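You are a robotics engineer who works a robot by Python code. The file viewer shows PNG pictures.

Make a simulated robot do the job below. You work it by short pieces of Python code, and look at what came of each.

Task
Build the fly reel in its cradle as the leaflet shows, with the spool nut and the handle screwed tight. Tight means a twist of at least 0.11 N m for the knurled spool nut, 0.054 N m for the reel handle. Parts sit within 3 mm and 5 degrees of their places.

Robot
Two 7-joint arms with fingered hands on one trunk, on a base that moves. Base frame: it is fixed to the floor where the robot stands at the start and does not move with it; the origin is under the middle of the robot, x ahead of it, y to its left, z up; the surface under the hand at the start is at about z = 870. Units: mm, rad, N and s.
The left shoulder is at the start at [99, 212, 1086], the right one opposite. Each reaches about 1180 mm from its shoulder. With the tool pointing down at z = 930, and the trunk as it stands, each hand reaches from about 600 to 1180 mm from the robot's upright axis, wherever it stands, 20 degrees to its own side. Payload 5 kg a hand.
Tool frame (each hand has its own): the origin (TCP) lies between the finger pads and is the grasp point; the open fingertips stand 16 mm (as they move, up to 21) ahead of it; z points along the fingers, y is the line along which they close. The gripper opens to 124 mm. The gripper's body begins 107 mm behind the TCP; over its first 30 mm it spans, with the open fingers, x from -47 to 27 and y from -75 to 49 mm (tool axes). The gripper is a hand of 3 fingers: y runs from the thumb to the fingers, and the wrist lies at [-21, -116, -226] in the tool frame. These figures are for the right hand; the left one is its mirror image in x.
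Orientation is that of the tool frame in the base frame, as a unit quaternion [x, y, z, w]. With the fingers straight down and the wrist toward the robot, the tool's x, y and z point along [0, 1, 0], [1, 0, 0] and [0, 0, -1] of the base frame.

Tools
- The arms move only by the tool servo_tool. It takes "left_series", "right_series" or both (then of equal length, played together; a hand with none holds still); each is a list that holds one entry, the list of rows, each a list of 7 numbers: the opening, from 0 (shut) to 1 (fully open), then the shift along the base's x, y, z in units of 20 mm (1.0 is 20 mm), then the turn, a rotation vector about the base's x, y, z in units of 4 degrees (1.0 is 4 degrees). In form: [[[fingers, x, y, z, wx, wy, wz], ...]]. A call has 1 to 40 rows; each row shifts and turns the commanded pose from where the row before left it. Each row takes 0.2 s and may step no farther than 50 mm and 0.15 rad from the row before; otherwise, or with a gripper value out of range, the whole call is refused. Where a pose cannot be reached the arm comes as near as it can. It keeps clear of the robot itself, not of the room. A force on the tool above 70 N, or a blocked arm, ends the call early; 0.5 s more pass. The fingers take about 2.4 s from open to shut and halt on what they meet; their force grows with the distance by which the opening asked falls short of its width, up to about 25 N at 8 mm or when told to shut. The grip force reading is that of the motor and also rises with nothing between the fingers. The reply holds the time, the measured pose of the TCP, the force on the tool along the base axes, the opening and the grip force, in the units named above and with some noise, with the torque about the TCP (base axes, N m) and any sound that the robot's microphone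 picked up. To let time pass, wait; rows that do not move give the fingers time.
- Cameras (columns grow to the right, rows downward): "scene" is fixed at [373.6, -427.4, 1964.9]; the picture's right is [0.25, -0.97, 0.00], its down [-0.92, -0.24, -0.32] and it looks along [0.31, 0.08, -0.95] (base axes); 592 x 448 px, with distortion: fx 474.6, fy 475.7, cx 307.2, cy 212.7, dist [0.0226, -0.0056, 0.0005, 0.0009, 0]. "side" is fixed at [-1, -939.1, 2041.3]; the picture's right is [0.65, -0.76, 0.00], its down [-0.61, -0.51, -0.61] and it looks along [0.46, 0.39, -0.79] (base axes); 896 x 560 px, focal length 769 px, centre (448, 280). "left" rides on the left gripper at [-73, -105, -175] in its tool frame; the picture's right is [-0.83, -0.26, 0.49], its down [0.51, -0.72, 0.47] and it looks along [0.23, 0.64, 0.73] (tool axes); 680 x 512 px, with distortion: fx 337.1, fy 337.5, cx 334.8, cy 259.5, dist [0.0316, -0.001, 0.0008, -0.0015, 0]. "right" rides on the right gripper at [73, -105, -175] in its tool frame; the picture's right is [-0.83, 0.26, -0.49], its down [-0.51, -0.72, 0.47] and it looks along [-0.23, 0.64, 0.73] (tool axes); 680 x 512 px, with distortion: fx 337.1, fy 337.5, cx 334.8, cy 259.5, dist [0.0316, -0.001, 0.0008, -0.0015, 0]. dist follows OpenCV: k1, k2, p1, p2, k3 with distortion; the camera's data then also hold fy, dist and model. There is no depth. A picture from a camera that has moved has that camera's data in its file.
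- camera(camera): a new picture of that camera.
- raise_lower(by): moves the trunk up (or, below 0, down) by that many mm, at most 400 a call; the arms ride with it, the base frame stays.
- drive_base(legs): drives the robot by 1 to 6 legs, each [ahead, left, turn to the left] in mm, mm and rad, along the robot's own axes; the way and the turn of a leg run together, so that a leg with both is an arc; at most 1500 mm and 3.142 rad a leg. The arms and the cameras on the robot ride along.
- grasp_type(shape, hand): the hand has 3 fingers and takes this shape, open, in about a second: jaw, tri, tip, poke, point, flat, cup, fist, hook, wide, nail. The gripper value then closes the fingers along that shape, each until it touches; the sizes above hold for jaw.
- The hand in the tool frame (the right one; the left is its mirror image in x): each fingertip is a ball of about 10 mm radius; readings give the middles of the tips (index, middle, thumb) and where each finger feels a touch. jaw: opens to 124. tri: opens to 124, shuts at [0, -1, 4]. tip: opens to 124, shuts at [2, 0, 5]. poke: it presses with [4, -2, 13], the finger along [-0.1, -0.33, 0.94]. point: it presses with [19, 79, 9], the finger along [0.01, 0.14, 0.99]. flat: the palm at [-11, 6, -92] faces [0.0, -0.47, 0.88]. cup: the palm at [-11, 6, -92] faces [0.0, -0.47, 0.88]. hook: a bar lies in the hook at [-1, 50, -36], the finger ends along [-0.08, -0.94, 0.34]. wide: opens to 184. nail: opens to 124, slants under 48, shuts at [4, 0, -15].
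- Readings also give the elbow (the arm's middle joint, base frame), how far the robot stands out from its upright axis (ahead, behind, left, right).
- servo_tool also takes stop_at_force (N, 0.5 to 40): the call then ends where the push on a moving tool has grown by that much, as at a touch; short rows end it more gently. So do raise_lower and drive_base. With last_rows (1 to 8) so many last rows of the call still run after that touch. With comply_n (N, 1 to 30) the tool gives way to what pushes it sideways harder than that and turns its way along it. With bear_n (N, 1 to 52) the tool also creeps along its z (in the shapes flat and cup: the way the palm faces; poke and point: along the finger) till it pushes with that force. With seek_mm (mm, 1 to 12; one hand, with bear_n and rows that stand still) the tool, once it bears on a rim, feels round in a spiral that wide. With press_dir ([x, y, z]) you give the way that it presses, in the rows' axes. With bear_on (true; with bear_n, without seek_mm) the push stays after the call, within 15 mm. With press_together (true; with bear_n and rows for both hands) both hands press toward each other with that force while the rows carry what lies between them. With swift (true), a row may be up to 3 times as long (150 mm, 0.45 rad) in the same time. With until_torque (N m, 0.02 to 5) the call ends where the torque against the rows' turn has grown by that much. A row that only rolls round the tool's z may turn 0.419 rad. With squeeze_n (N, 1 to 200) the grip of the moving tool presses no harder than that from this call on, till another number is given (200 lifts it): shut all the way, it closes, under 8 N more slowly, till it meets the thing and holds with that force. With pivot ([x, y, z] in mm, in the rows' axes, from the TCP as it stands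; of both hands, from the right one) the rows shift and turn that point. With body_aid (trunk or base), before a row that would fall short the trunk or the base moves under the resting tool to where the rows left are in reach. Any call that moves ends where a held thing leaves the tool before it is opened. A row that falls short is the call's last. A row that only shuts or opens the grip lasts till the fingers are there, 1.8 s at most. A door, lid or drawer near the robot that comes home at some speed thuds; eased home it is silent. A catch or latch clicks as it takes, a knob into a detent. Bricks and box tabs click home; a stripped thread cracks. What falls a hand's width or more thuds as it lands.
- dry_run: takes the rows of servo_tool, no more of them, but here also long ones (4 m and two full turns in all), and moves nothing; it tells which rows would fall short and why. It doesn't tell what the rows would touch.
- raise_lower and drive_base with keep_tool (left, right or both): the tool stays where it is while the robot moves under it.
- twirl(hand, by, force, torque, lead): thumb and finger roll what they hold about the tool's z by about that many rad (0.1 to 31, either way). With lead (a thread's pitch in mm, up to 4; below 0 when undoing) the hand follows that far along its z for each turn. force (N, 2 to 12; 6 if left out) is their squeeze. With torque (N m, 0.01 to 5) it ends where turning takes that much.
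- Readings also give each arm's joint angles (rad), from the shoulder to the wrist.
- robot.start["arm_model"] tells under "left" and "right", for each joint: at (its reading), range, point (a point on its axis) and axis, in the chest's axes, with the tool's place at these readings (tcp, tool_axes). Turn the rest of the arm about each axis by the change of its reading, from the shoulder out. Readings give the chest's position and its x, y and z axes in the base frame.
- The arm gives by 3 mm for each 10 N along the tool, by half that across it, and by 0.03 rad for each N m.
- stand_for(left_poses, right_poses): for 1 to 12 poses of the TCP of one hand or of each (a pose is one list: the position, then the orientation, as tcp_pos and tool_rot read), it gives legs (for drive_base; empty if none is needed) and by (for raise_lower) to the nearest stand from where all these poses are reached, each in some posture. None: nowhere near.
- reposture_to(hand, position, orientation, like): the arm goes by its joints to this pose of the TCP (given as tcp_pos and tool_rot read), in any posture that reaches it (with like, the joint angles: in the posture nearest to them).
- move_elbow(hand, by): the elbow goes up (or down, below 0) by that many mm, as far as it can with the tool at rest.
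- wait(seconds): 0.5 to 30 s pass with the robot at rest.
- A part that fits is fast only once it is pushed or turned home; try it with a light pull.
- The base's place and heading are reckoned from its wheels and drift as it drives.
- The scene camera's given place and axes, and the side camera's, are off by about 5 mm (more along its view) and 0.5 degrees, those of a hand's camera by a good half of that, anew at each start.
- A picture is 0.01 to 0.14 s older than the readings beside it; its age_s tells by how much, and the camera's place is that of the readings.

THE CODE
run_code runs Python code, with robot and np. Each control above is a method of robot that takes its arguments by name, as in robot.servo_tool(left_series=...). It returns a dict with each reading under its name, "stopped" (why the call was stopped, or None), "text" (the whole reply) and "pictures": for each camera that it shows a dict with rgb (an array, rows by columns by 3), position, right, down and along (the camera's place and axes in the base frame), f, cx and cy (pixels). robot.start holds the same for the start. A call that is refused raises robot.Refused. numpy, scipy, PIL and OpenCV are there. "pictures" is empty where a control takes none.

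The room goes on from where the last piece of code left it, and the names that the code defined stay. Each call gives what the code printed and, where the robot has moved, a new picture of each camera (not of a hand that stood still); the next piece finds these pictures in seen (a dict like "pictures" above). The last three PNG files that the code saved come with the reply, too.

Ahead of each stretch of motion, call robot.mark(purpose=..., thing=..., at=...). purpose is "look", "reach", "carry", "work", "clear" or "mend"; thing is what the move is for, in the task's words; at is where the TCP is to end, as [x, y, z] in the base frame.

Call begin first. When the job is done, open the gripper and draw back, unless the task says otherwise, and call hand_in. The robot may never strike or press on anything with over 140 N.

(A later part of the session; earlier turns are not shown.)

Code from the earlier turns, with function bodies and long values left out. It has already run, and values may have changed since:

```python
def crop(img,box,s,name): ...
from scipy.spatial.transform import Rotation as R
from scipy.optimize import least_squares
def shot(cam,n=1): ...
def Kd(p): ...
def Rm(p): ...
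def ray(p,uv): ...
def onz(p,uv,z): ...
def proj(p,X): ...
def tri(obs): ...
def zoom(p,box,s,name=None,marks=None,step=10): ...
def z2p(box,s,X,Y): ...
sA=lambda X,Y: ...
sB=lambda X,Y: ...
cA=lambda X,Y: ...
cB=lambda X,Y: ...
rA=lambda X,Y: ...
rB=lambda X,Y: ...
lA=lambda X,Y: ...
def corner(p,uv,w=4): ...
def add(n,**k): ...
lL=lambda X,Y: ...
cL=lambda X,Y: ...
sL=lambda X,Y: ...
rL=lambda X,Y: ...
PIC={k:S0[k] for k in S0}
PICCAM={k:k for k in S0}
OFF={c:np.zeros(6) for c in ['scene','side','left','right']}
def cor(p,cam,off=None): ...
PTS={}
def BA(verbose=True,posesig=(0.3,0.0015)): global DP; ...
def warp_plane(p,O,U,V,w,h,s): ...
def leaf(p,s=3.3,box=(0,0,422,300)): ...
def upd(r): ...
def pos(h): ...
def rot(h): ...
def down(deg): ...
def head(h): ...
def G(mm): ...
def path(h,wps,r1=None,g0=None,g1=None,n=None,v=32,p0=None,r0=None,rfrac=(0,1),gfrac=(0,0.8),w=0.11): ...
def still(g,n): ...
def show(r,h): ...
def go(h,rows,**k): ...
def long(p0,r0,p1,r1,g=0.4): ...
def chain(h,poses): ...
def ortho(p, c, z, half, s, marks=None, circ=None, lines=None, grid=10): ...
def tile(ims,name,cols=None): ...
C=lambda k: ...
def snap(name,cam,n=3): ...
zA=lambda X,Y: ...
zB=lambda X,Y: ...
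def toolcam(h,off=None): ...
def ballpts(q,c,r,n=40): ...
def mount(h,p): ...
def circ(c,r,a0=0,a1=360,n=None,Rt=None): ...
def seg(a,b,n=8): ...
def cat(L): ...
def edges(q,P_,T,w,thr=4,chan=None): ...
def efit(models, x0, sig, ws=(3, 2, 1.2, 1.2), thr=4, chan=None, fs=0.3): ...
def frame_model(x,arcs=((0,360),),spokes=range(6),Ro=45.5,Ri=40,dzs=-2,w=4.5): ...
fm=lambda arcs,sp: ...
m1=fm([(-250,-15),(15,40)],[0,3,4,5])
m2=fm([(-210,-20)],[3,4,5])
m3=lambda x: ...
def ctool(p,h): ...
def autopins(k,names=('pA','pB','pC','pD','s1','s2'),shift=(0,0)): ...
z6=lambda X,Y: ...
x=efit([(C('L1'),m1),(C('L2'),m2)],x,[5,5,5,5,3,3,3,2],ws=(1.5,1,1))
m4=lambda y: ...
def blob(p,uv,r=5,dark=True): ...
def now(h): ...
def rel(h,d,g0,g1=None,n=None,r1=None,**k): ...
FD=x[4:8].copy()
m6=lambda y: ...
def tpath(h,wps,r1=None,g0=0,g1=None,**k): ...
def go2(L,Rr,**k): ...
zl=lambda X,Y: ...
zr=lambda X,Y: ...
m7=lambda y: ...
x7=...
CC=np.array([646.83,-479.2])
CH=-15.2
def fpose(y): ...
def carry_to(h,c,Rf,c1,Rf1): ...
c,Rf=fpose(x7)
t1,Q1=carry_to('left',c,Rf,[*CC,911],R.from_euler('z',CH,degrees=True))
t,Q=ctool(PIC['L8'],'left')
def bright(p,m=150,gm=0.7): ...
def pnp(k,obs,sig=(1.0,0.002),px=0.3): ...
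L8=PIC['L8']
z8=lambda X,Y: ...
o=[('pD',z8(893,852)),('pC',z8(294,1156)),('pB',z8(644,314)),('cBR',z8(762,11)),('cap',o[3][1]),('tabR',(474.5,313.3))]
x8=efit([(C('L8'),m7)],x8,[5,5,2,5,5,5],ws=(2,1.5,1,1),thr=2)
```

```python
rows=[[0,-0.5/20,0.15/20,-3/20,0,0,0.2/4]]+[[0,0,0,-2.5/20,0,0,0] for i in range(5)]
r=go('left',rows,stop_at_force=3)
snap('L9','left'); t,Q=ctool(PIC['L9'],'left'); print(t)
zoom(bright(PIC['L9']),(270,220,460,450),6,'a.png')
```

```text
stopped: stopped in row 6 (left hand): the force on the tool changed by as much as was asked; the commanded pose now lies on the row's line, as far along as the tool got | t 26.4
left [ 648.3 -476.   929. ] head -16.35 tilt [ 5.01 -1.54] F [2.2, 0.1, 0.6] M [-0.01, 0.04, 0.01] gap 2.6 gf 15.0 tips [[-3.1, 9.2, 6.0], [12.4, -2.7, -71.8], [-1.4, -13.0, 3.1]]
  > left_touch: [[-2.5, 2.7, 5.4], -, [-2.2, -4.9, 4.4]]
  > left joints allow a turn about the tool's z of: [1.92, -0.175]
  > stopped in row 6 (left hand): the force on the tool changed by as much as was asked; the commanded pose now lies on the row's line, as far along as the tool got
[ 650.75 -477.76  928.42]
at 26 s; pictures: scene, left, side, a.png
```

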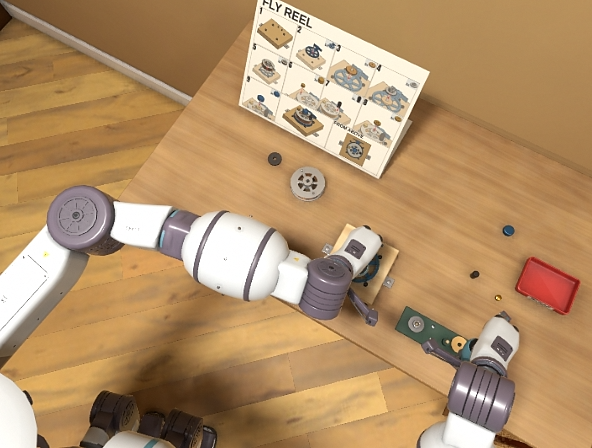

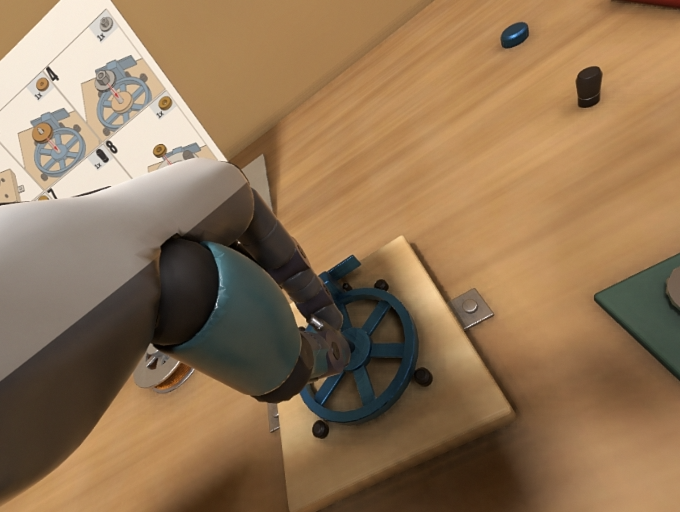

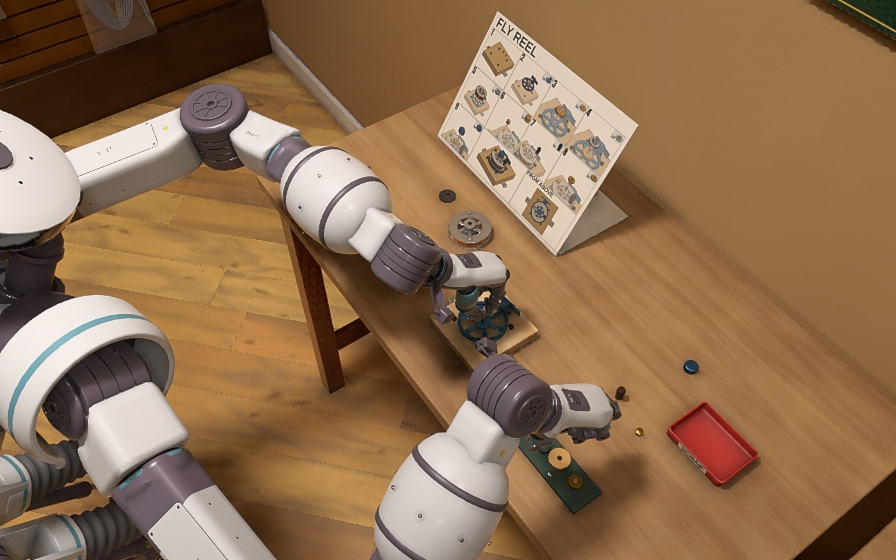

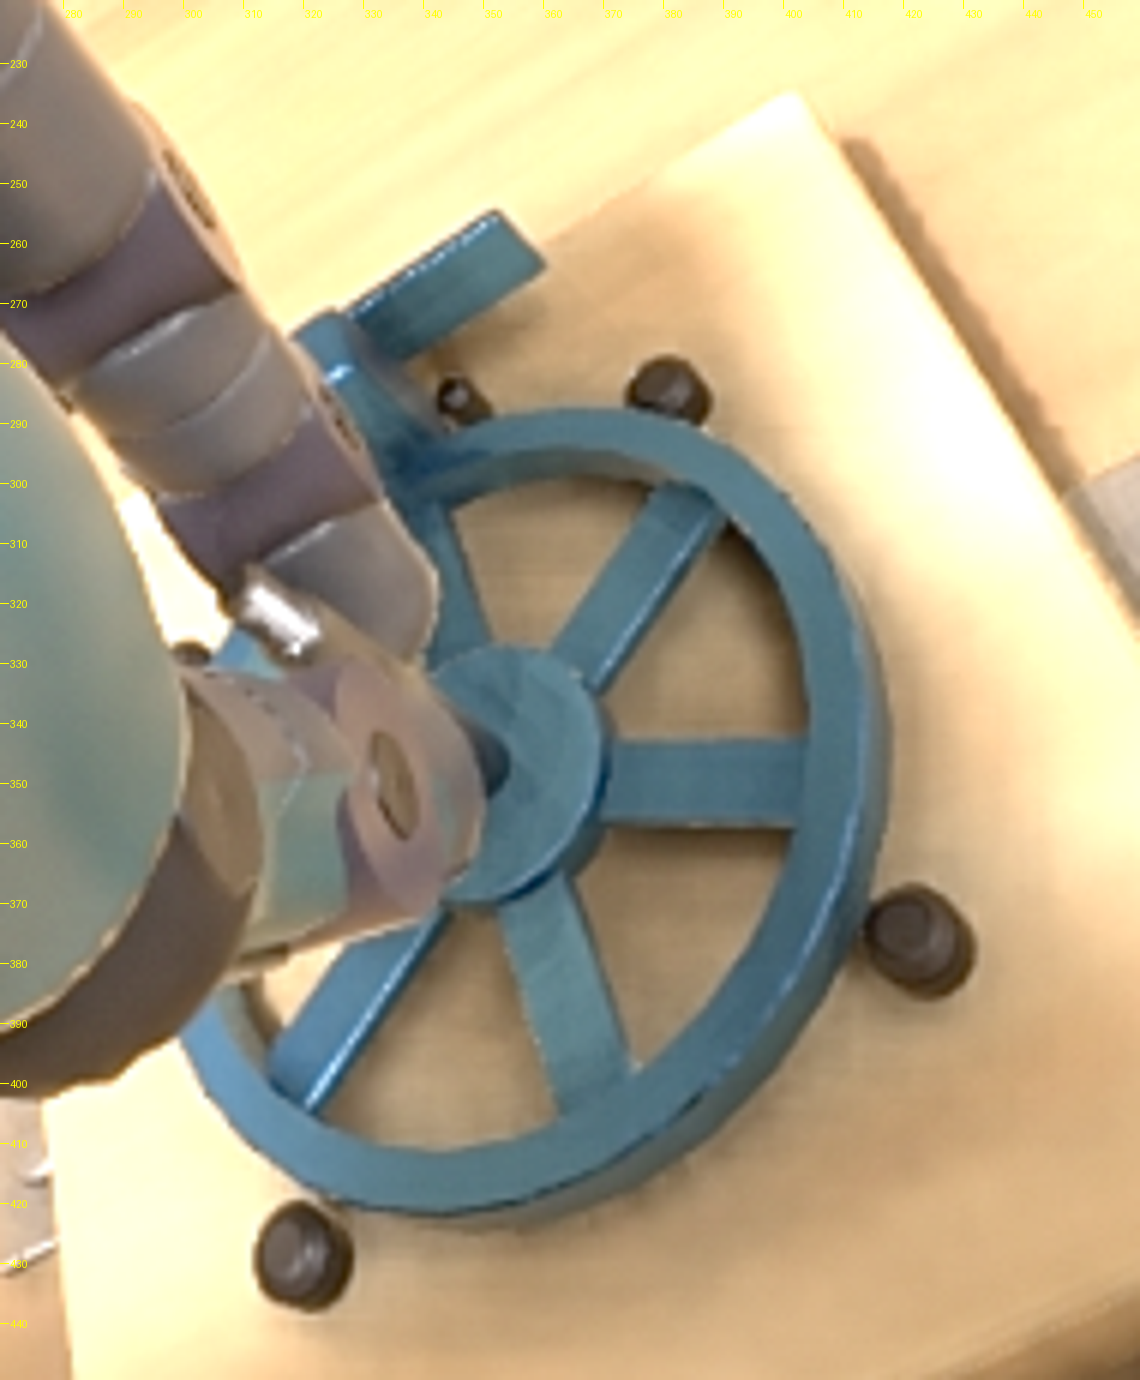

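```python
z9=lambda X,Y:z2p((270,220),6,X,Y)
pnp('L9',[('pD',z9(919,941)),('pC',z9(304,1256)),('pB',z9(669,401)),('cBR',z9(795,90)),('cap',blob(PIC['L9'],(515,34),18))])
x9=efit([(C('L9'),m7)],[647,-479.3,900,-15,0,0],[5,5,2,5,5,5],ws=(2,1.5,1,1),thr=2)
r=go('left',still(0,5),bear_n=5,press_dir=[0,0,-1])
snap('L10','left'); t,Q=ctool(PIC['L10'],'left'); print(t)
zoom(bright(PIC['L10']),(270,220,460,450),6,'a.png')
```

```text
L9 dp [-0.49  0.17 -2.64] [-0.08 -0.08 -0.02] res [-0.1  0.2  0.1  0.3 -0.1 -0.6  0.  -0.3  0.   0.2]
fit [ 647.33 -479.56  900.96  -14.81   -1.54    1.64] +- [0.23 0.09 0.35 0.21 0.29 0.26] n 134 med|r| 0.22
stopped: None | t 27.5
left [ 647.3 -476.3  928.9] head -16.35 tilt [ 5.01 -1.54] F [2.2, 2.4, 2.5] M [0.05, 0.01, -0.02] gap 2.6 gf 15.4 tips [[-3.6, 9.9, 6.0], [12.4, -2.7, -71.8], [-1.2, -12.3, 3.5]]
  > left_mean force: [2.66, 1.88, 2.61]
  > left_touch: [[-3.0, 3.0, 5.3], -, [-2.1, -4.7, 4.0]]
  > right_mean force: [-0.2, 0.09, 0.21]
  > left joints allow a turn about the tool's z of: [1.92, -0.175]
[ 648.95 -475.87  928.59]
at 28 s; pictures: scene, side, a.png
```

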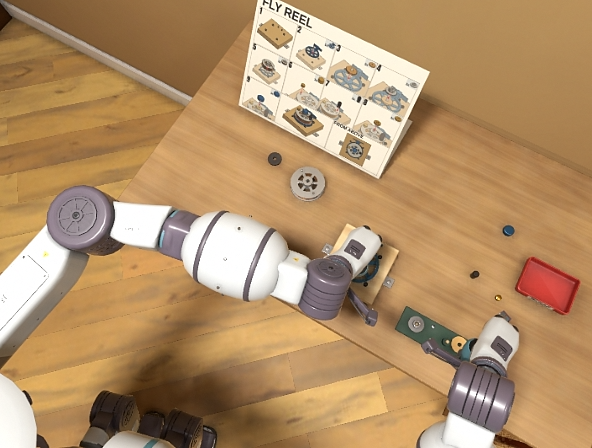

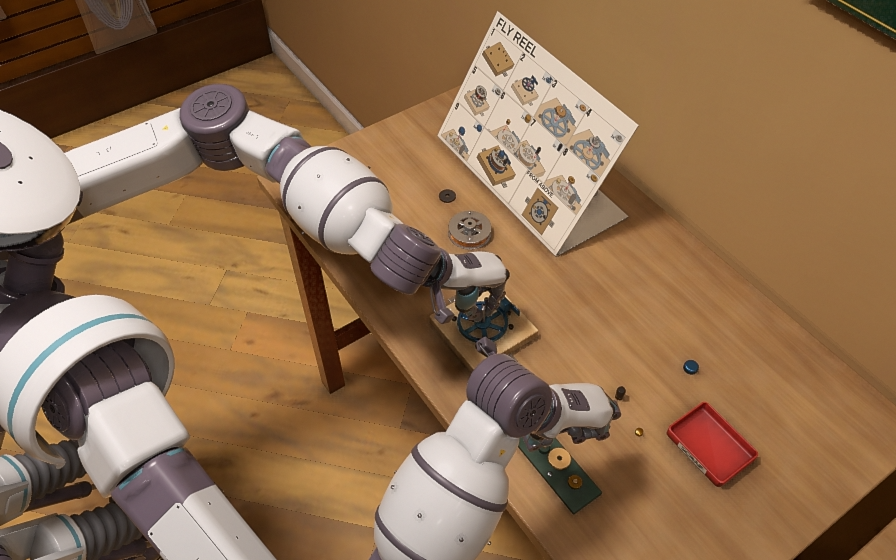

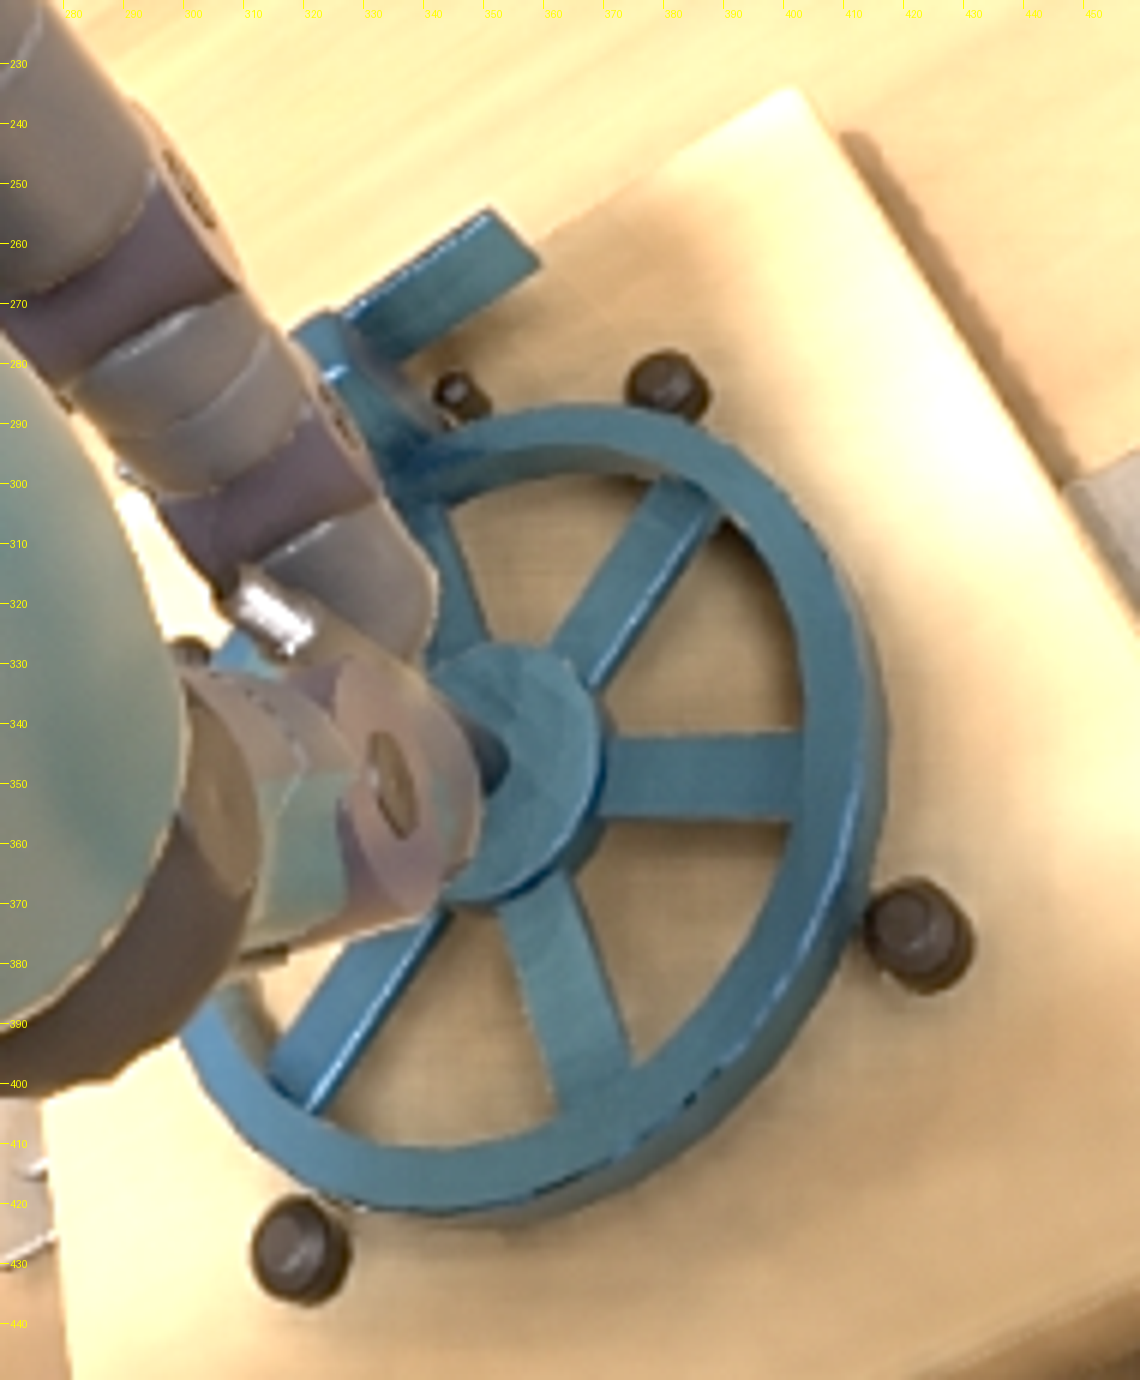

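```python
rows=[[0,0.5/20,0.3/20,0,0,0,0]]*2+still(0,6)
r=go('left',rows,bear_n=5,press_dir=[0,0,-1])
snap('L11','left'); t,Q=ctool(PIC['L11'],'left'); print(t)
zoom(bright(PIC['L11']),(270,220,460,450),6,'a.png')
```

```text
stopped: None | t 29.3
left [ 647.4 -476.   928.5] head -16.28 tilt [ 5.02 -1.54] F [1.1, 0.9, 3.6] M [-0.05, 0.02, 0.03] gap 3.5 gf 14.7 tips [[-4.6, 8.5, 5.8], [12.4, -2.7, -71.8], [-1.2, -12.3, 3.5]]
  > left_mean force: [1.29, 0.32, 3.88]
  > left_touch: [[-2.2, 2.9, 4.7], -, [-2.3, -5.0, 3.9]]
  > right_mean force: [-0.21, 0.19, 0.12]
  > left joints allow a turn about the tool's z of: [1.92, -0.175]
[ 650.19 -475.72  928.67]
at 29 s; pictures: scene, side, a.png
```

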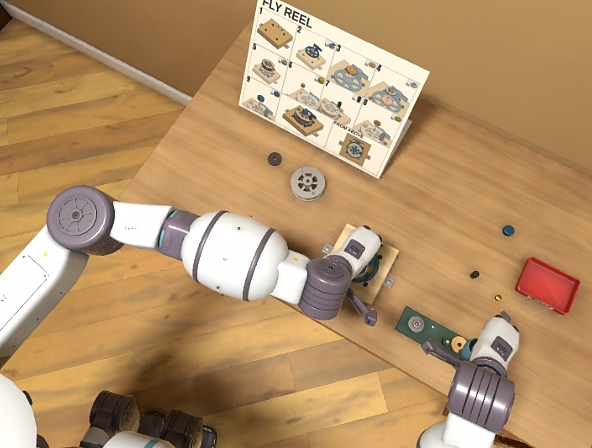

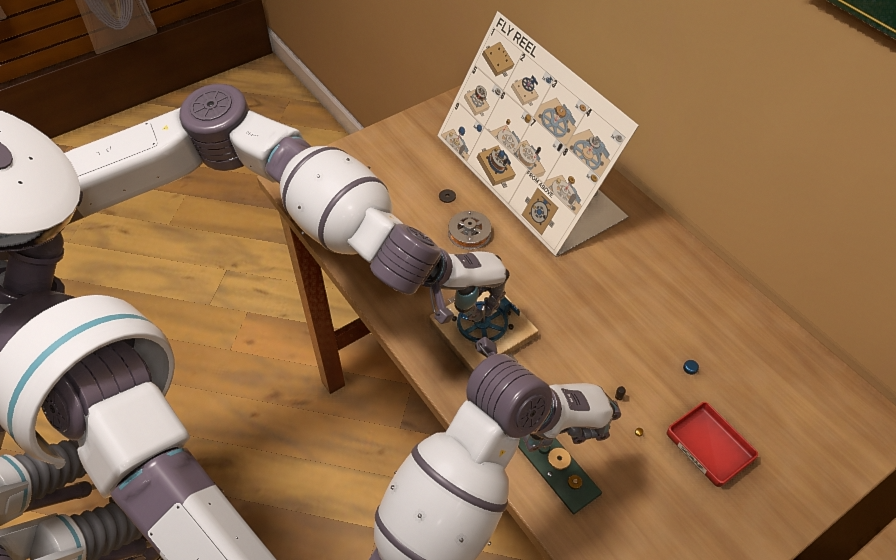

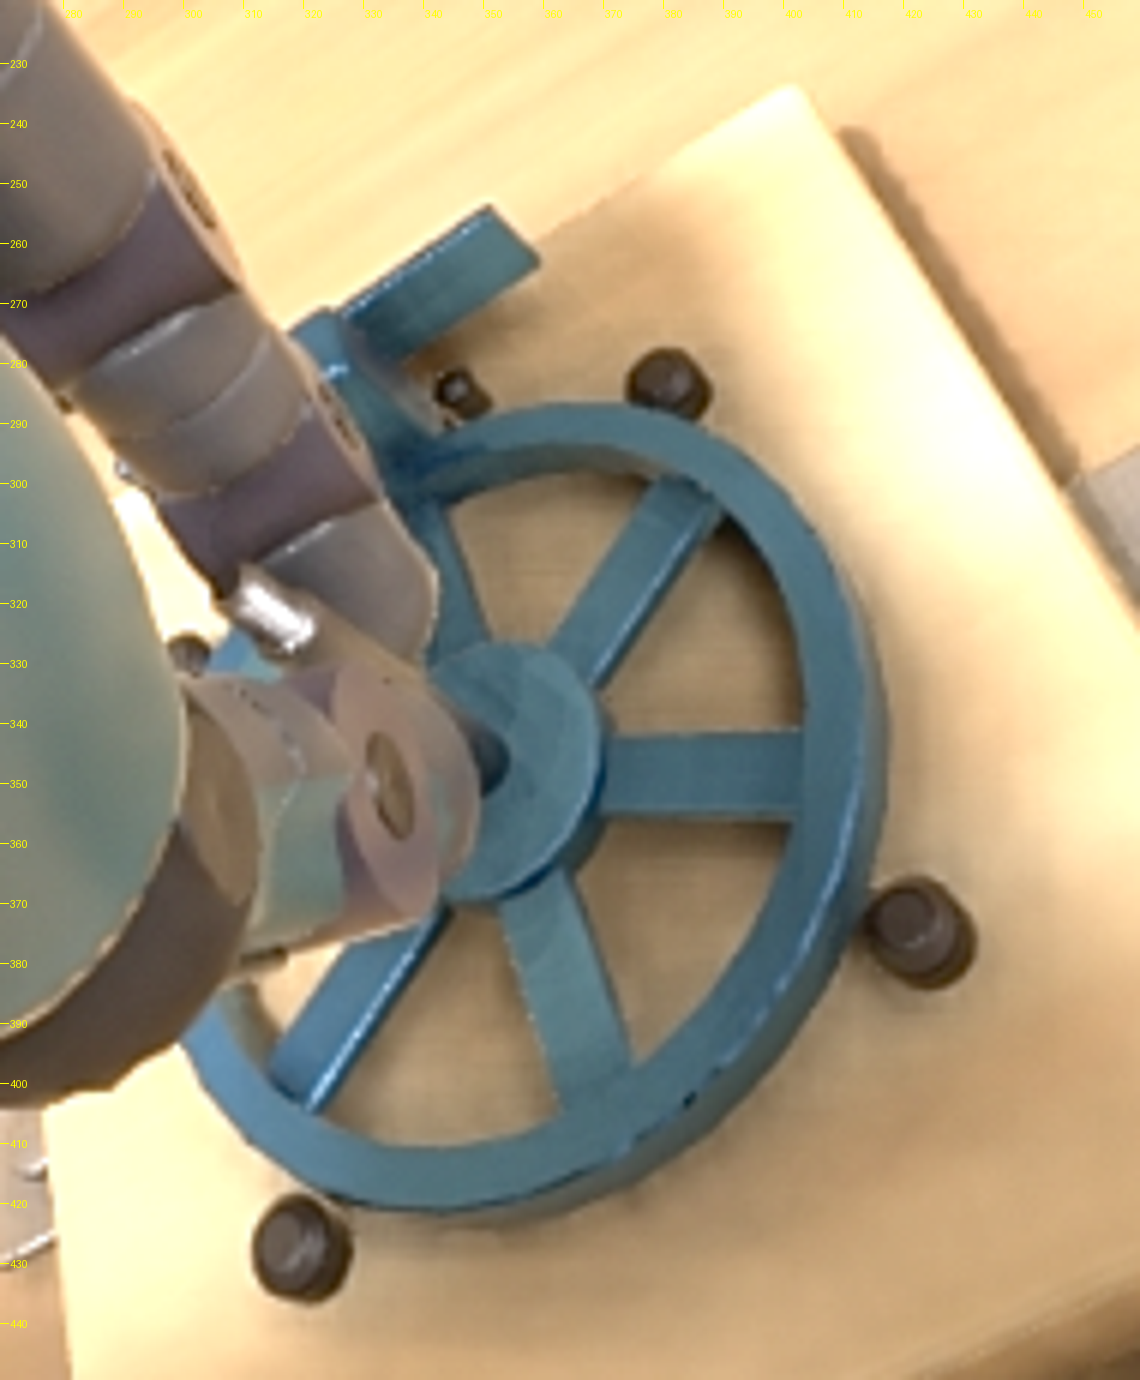

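```python
pnp('L11',[('pD',z9(920,932)),('pC',z9(302,1249)),('pB',z9(669,392)),('cBR',z9(794,82)),('cap',blob(PIC['L11'],(515,33),18))])
x11=efit([(C('L11'),m7)],[647,-479.3,900,-15,0,0],[5,5,2,5,5,5],ws=(2,1.5,1,1),thr=2)
def zfrom(q,uv,xy):
    v=ray(q,uv);o=q['position']; s=np.dot(np.array(xy[:2])-o[:2],v[:2])/np.dot(v[:2],v[:2]); return o[2]+s*v[2]
print('table',zfrom(C('L1'),zA(1177,596),PTS['cFL']),zfrom(C('L1'),zA(568,880),PTS['cBL']),PTS['cBL'],PTS['cFL'],PTS['tabR'])
x=efit([(C('L1'),m1),(C('L2'),m2)],x,[5,5,5,5,3,3,3,2],ws=(1.5,1,1))
mb=lambda y:circ([x[0],x[1],y[0]],x[4],-270,-160)
efit([(C('L1'),mb),(C('L2'),mb)],[x[2]-7],[5],ws=(1.5,1,1),chan=[1,0,0])
mb=lambda y:circ([x11[0],x11[1],y[0]],FD[0],-190,-110)
yb=efit([(C('L11'),mb)],[x11[2]-7],[5],ws=(1.5,1,1),chan=[1,0,0])
zoom(bright(PIC['L11']),(270,220,460,450),6,'a.png',marks=[proj(C('L11'),m7(x11)[0]),proj(C('L11'),mb(yb)[0])])
```

```text
L11 dp [ 0.76 -0.13 -1.39] [-0.07 -0.   -0.02] res [-0.1  0.2  0.2  0.2 -0.1 -0.5  0.2 -0.3 -0.   0.2]
fit [ 647.4  -479.31  900.46  -14.06   -2.15    3.3 ] +- [0.25 0.08 0.37 0.19 0.25 0.26] n 133 med|r| 0.22
table 872.2984794790012 872.0822621636082 [ 736.08 -431.59  891.26] [ 597.6  -394.34  891.19] [ 625.62 -558.45  874.08]
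fit [704.63 -35.16 875.97 -83.88  45.77  40.08  -4.3    4.53] +- [0.21 0.23 0.57 0.09 0.12 0.1  0.13 0.03] n 258 med|r| 0.15
fit [867.95] +- [0.15] n 36 med|r| 0.12
fit [894.76] +- [0.23] n 13 med|r| 0.27
at 29 s; pictures: a.png
```

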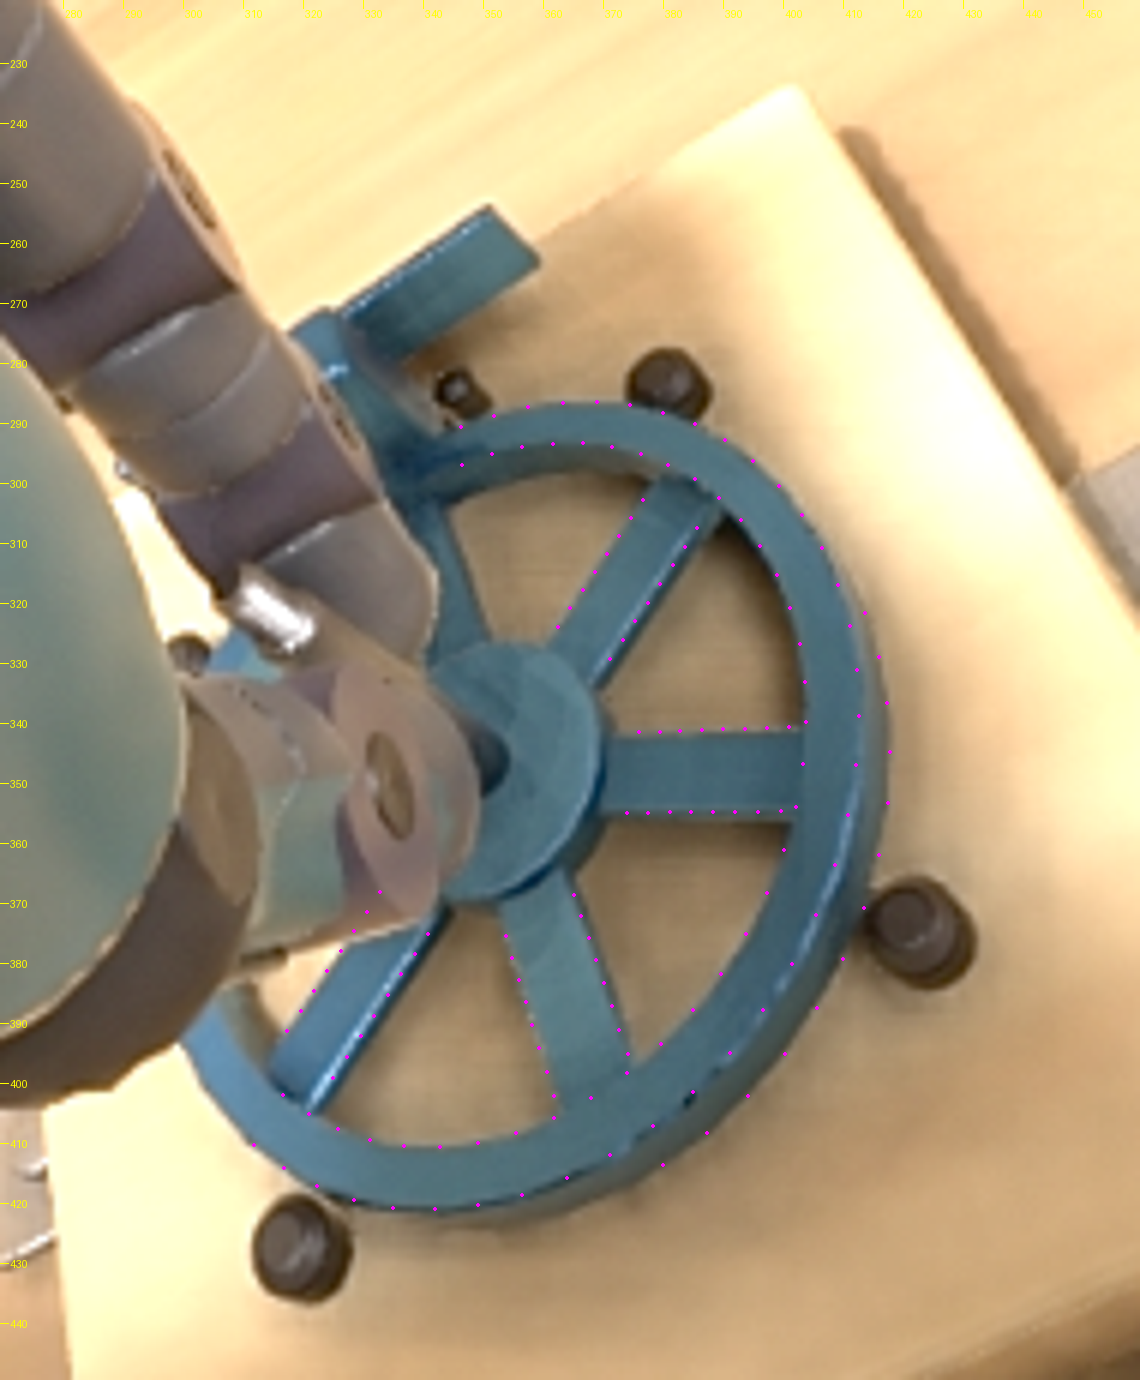

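```python
robot.mark(purpose='clear',thing='reel frame',at=[650,-470,985])
t,Q=now('left')
rows=still(G(26),1)+tpath('left',[t+[0,0,25],t+[2,6,56]],down(-22),G(26),G(45),n=6,rfrac=(0.3,1))
r=go('left',rows)
snap('L12','left'); t,Q=ctool(PIC['L12'],'left'); print(t)
zoom(bright(PIC['L12']),(280,240,480,470),5.5,'a.png',marks=[proj(C('L12'),PTS[n]) for n in ['pA','pB','pC','pD','s1','s2','cBR','tabR']])
```

```text
stopped: None | t 32.2
left [ 650.9 -470.6  981.7] head -21.60 tilt [-0.06  0.09] F [-0.1, -0.8, 0.6] M [-0.01, 0.03, -0.01] gap 41.8 gf 0.0 tips [[0.5, 31.6, 5.2], [12.6, -4.9, -57.6], [0.4, -33.4, 3.7]]
  > left joints allow a turn about the tool's z of: [1.745, -0.349]
[ 651.54 -470.49  982.04]
at 32 s; pictures: scene, left, side, a.png
```

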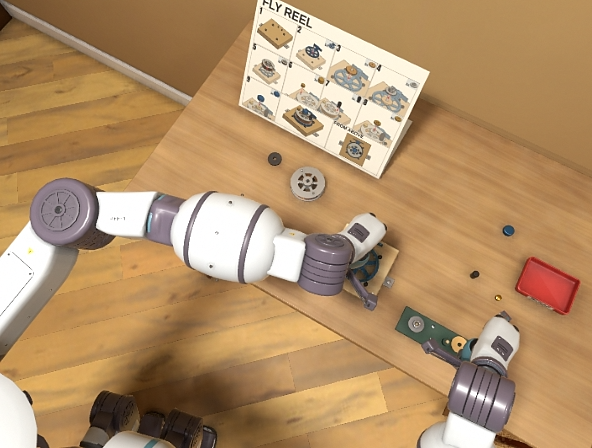

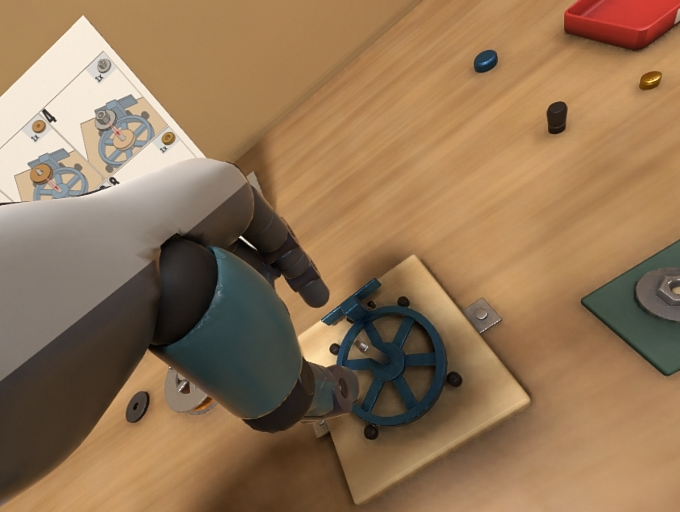

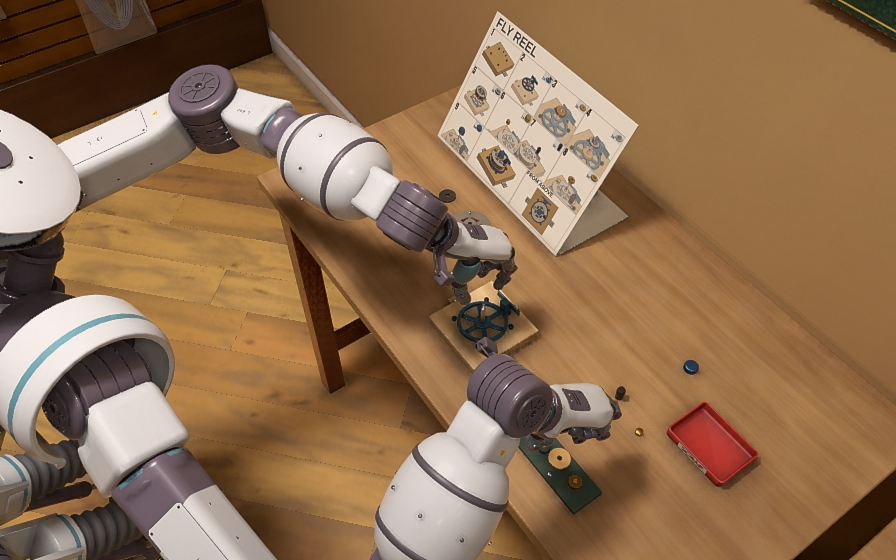

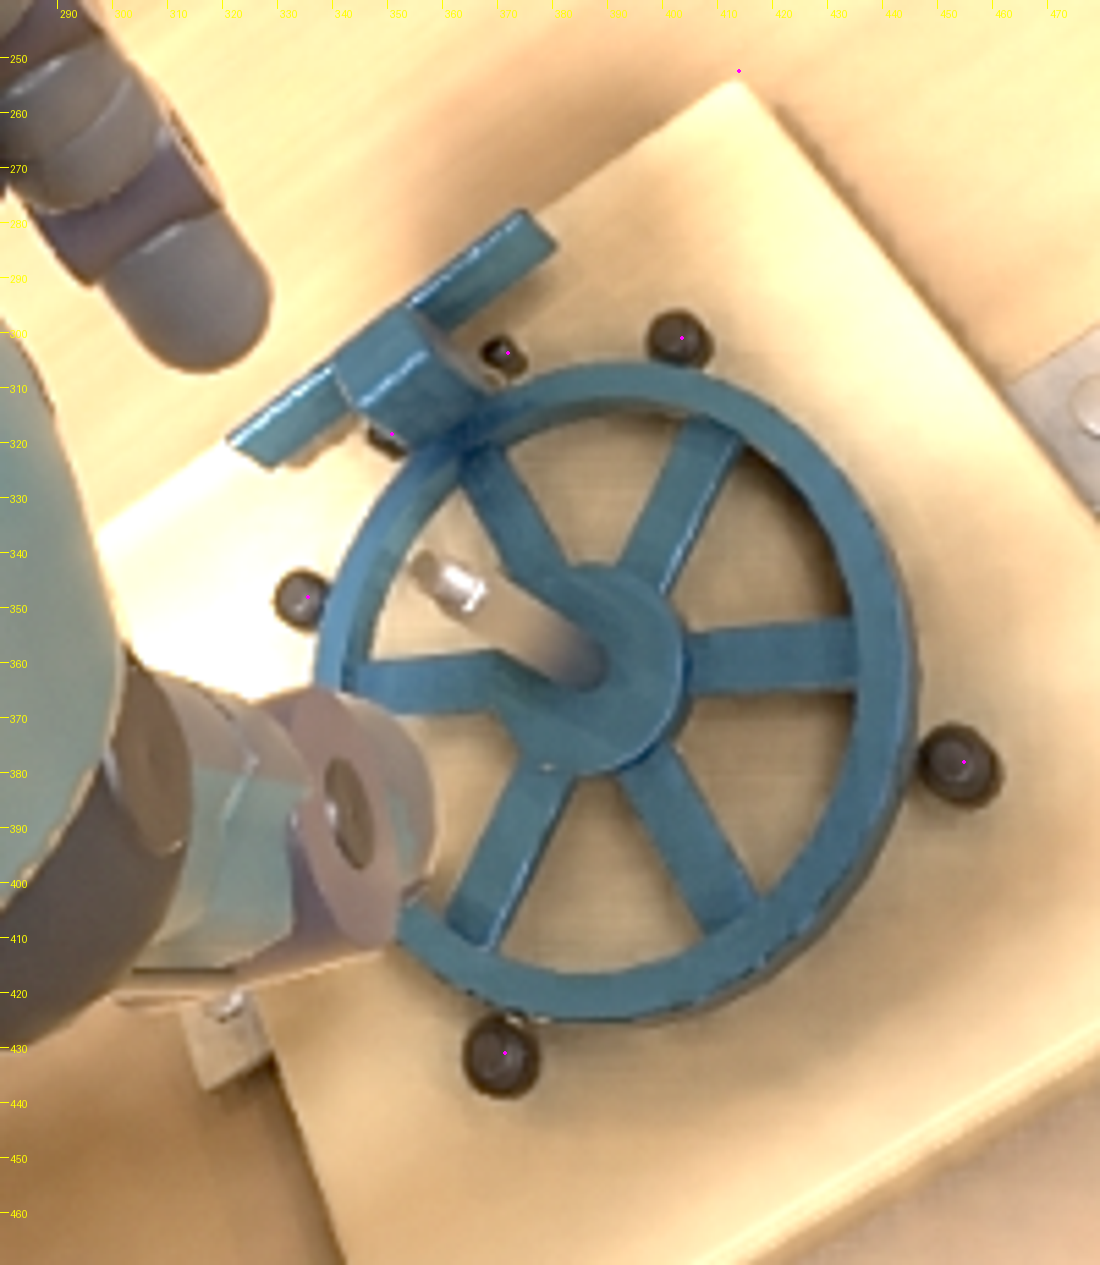

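```python
z12=lambda X,Y:z2p((280,240),5.5,X,Y)
add('pD',L12=z12(959,766));add('pC',L12=z12(501,1056));add('pB',L12=z12(680,342));add('pA',L12=z12(305,600));add('s2',L12=z12(505,356));add('cBR',L12=z12(738,76))
add('cap',L12=blob(PIC['L12'],(486,61),16)); add('wt',L12=(650.5,79.7)); add('cFR',L12=(531,402.5)); add('cFL',L12=(357,505))
add('spin2',L12=z12(427,568)); 
BA(verbose=['pA','pB','pC','pD','s1','s2','cBL','tan','peg2','gBL','gBR','gFL','gFR','scr1','scr2','cap','wt','clutch','nutpeg'],posesig=(1.0,0.0015))
print({k:(v[:3].round(2),np.degrees(v[3:]).round(2)) for k,v in DP.items()})
m12=lambda y:frame_model(list(y[:6]),[(-220,-15),(15,80)],[0,1,2,3,4,5],*FD) 
x12=efit([(C('L12'),m12)],[647,-479.3,899.3,-15,0,0],[5,5,2,5,5,5],ws=(2,1.5,1,1),thr=2)
print(zfrom(C('L12'),z12(427,568),x12), onz(C('L12'),z12(427,568),943))
def wash(y,ro=True):
    Rt=R.from_euler('xy',y[3:5],degrees=True)
    return cat([circ(y[:3],y[5],Rt=Rt),circ(y[:3],y[6],Rt=Rt,n=20)])
xw=efit([(C(k),wash) for k in ['R1','side','scene']],[*PTS['tan'],0,0,18,4],[3,3,3,20,20,3,2],ws=(2,1.5,1,1))
tile([zoom(PIC['R1'],(220,330,310,420),10,marks=[proj(C('R1'),wash(xw)[0])]),zoom(PIC['side'],(530,430,590,490),15,marks=[proj(C('side'),wash(xw)[0])])],'a.png')
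```

```text
side rms 0.2 []
scene rms 0.25 [('spin', array([-0.4, -1.5]))]
right rms 0.2 []
L1 rms 0.2 []
L2 rms 0.18 []
L4 rms 0.04 []
L12 rms 0.45 [('cFL', array([-1.1, -0. ])), ('cFR', array([ 0.4, -1.6]))]
L7 rms 0.37 []
left rms 0.11 []
R1 rms 0.11 []
scene [ 1.25 -2.45 -8.84] [ 0.34 -0.07  0.13] +- [2.58 3.02 2.67] [0.15 0.13 0.1 ]
side [-1.35 -1.39  4.85] [0.2  0.33 0.3 ] +- [2.75 2.72 3.16] [0.11 0.11 0.11]
left [ 5.36 -0.52  2.94] [0.08 0.3  0.01] +- [1.53 1.35 1.9 ] [0.11 0.11 0.09]
right [ 1.36 -2.04  1.22] [-0.    0.12 -0.12] +- [1.47 1.52 1.99] [0.13 0.13 0.11]
pA [ 691.62 -453.37  895.03] [0.95 0.97 2.48]
pB [ 672.52 -524.04  895.11] [1.01 1.03 2.5 ]
pC [ 620.99 -434.3   894.9 ] [0.96 0.98 2.47]
pD [ 601.98 -504.7   895.06] [1.01 1.03 2.49]
s1 [ 700.09 -481.46  895.64] [0.97 1.04 2.5 ]
s2 [ 694.   -504.11  895.65] [0.99 1.01 2.5 ]
cBL [ 736.   -431.5   891.33] [1.11 1.12 2.52]
tan [ 525.23 -733.4   883.86] [1.26 1.37 2.6 ]
nutpeg [ 503.9  -776.77  895.73] [1.33 1.46 2.59]
peg2 [ 523.33 -704.02  896.57] [1.24 1.31 2.68]
clutch [ 543.85 -631.85  900.08] [1.38 1.28 3.05]
gFR [ 466.7  -802.47  875.25] [1.45 1.64 2.83]
gBR [ 523.28 -817.52  877.69] [1.4  1.62 2.66]
gBL [ 579.88 -606.42  877.61] [1.24 1.16 2.68]
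cap [ 819.   -811.44  875.25] [1.63 1.64 2.8 ]
wt [ 651.98 -807.    875.26] [1.4  1.65 2.75]
gFL [ 523.8  -591.13  874.73] [1.24 1.17 2.95]
scr1 [ 549.77 -672.29  879.82] [1.39 1.31 3.42]
scr2 [ 496.   -736.24  878.26] [1.32 1.47 2.81]
{'left': (array([-0.38,  0.36,  0.43]), array([-0.  , -0.04,  0.02])), 'right': (array([0.03, 0.16, 0.75]), array([ 0.  ,  0.01, -0.03])), 'L1': (array([ 0.2 , -0.65,  0.32]), array([ 0.  ,  0.  , -0.03])), 'L2': (array([-0.28,  0.32, -0.61]), array([0.  , 0.01, 0.01])), 'L4': (array([0.53, 0.11, 0.07]), array([-0.02,  0.03,  0.02])), 'L7': (array([0.33, 0.26, 0.12]), array([0.04, 0.04, 0.01])), 'R1': (array([ 0.22, -0.53, -0.66]), array([-0.  ,  0.01,  0.01])), 'L12': (array([ 0.27, -0.53, -0.17]), array([-0.02, -0.01, -0.04]))}
fit [ 647.43 -479.08  899.47  -13.89   -1.85    2.5 ] +- [0.2  0.06 0.46 0.12 0.26 0.28] n 180 med|r| 0.21
948.90994990588 [ 650.71 -477.41  943.  ]
fit [ 525.13 -733.59  883.43    0.33    0.5    17.91    4.1 ] +- [0.06 0.06 0.16 0.52 0.64 0.05 0.06] n 240 med|r| 0.10
at 32 s; pictures: a.png
```

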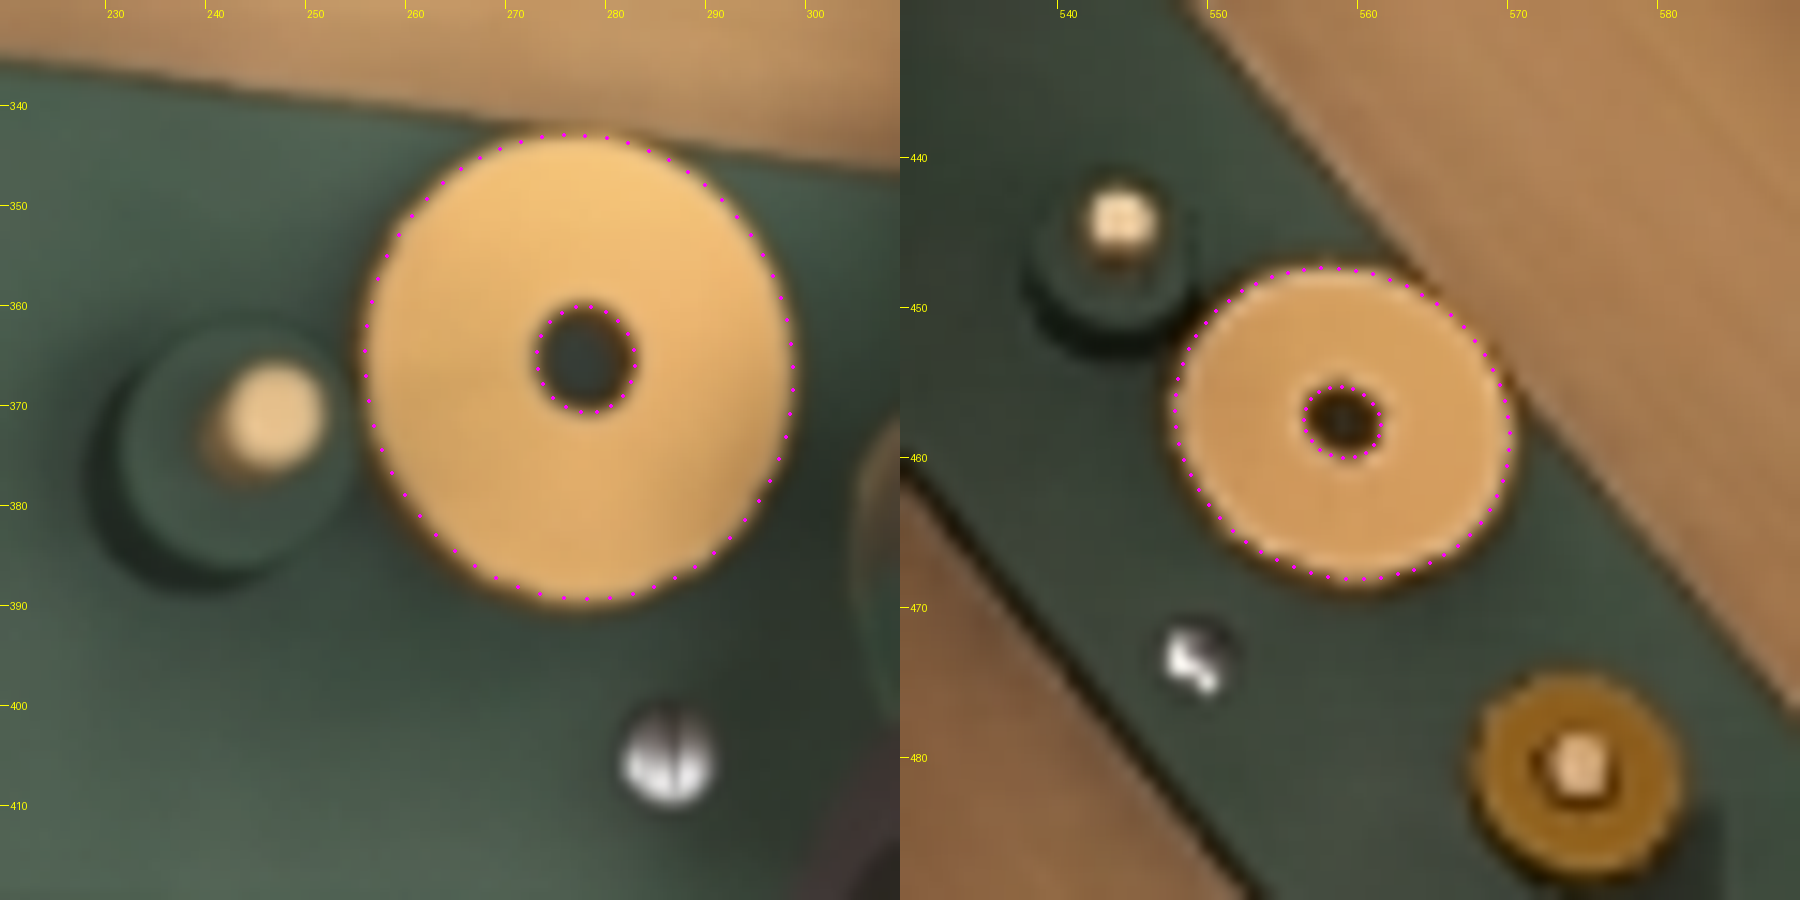

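```python
snap('S1','side',8); snap('C1','scene',8)
ms=lambda y:frame_model(list(y[:6]),[(-150,-15),(20,170)],[1,2,3,4,5],*FD) 
xs=efit([(C('S1'),ms),(C('L12'),m12)],x12,[5,5,2,5,5,5],ws=(1.5,1,1),thr=2)
def spl(y,h=44):
    c,Rf=fpose(y); return np.array([c+Rf.apply([0,0,k]) for k in (0,h)])
lev=[647,-479.2,899.3,-15.2,0,0]
tile([zoom(bright(PIC['S1']),(445,280,530,355),10,marks=[proj(C('S1'),spl(lev)),proj(C('S1'),circ(lev[:3],46)[0])]),zoom(bright(PIC['S1']),(445,280,530,355),10,marks=[proj(C('S1'),spl(xs)),proj(C('S1'),circ(xs[:3],46,Rt=fpose(xs)[1])[0])]),
zoom(bright(PIC['S1']),(445,280,530,355),10),zoom(bright(PIC['C1']),(330,225,415,300),10)],'a.png',2)
zoom(bright(PIC['L12'],130),(350,330,470,445),10,'b.png')
```

```text
fit [ 647.05 -479.12  900.27  -13.81   -1.73    2.87] +- [0.13 0.06 0.27 0.1  0.22 0.19] n 343 med|r| 0.23
at 32 s; pictures: a.png, b.png
```

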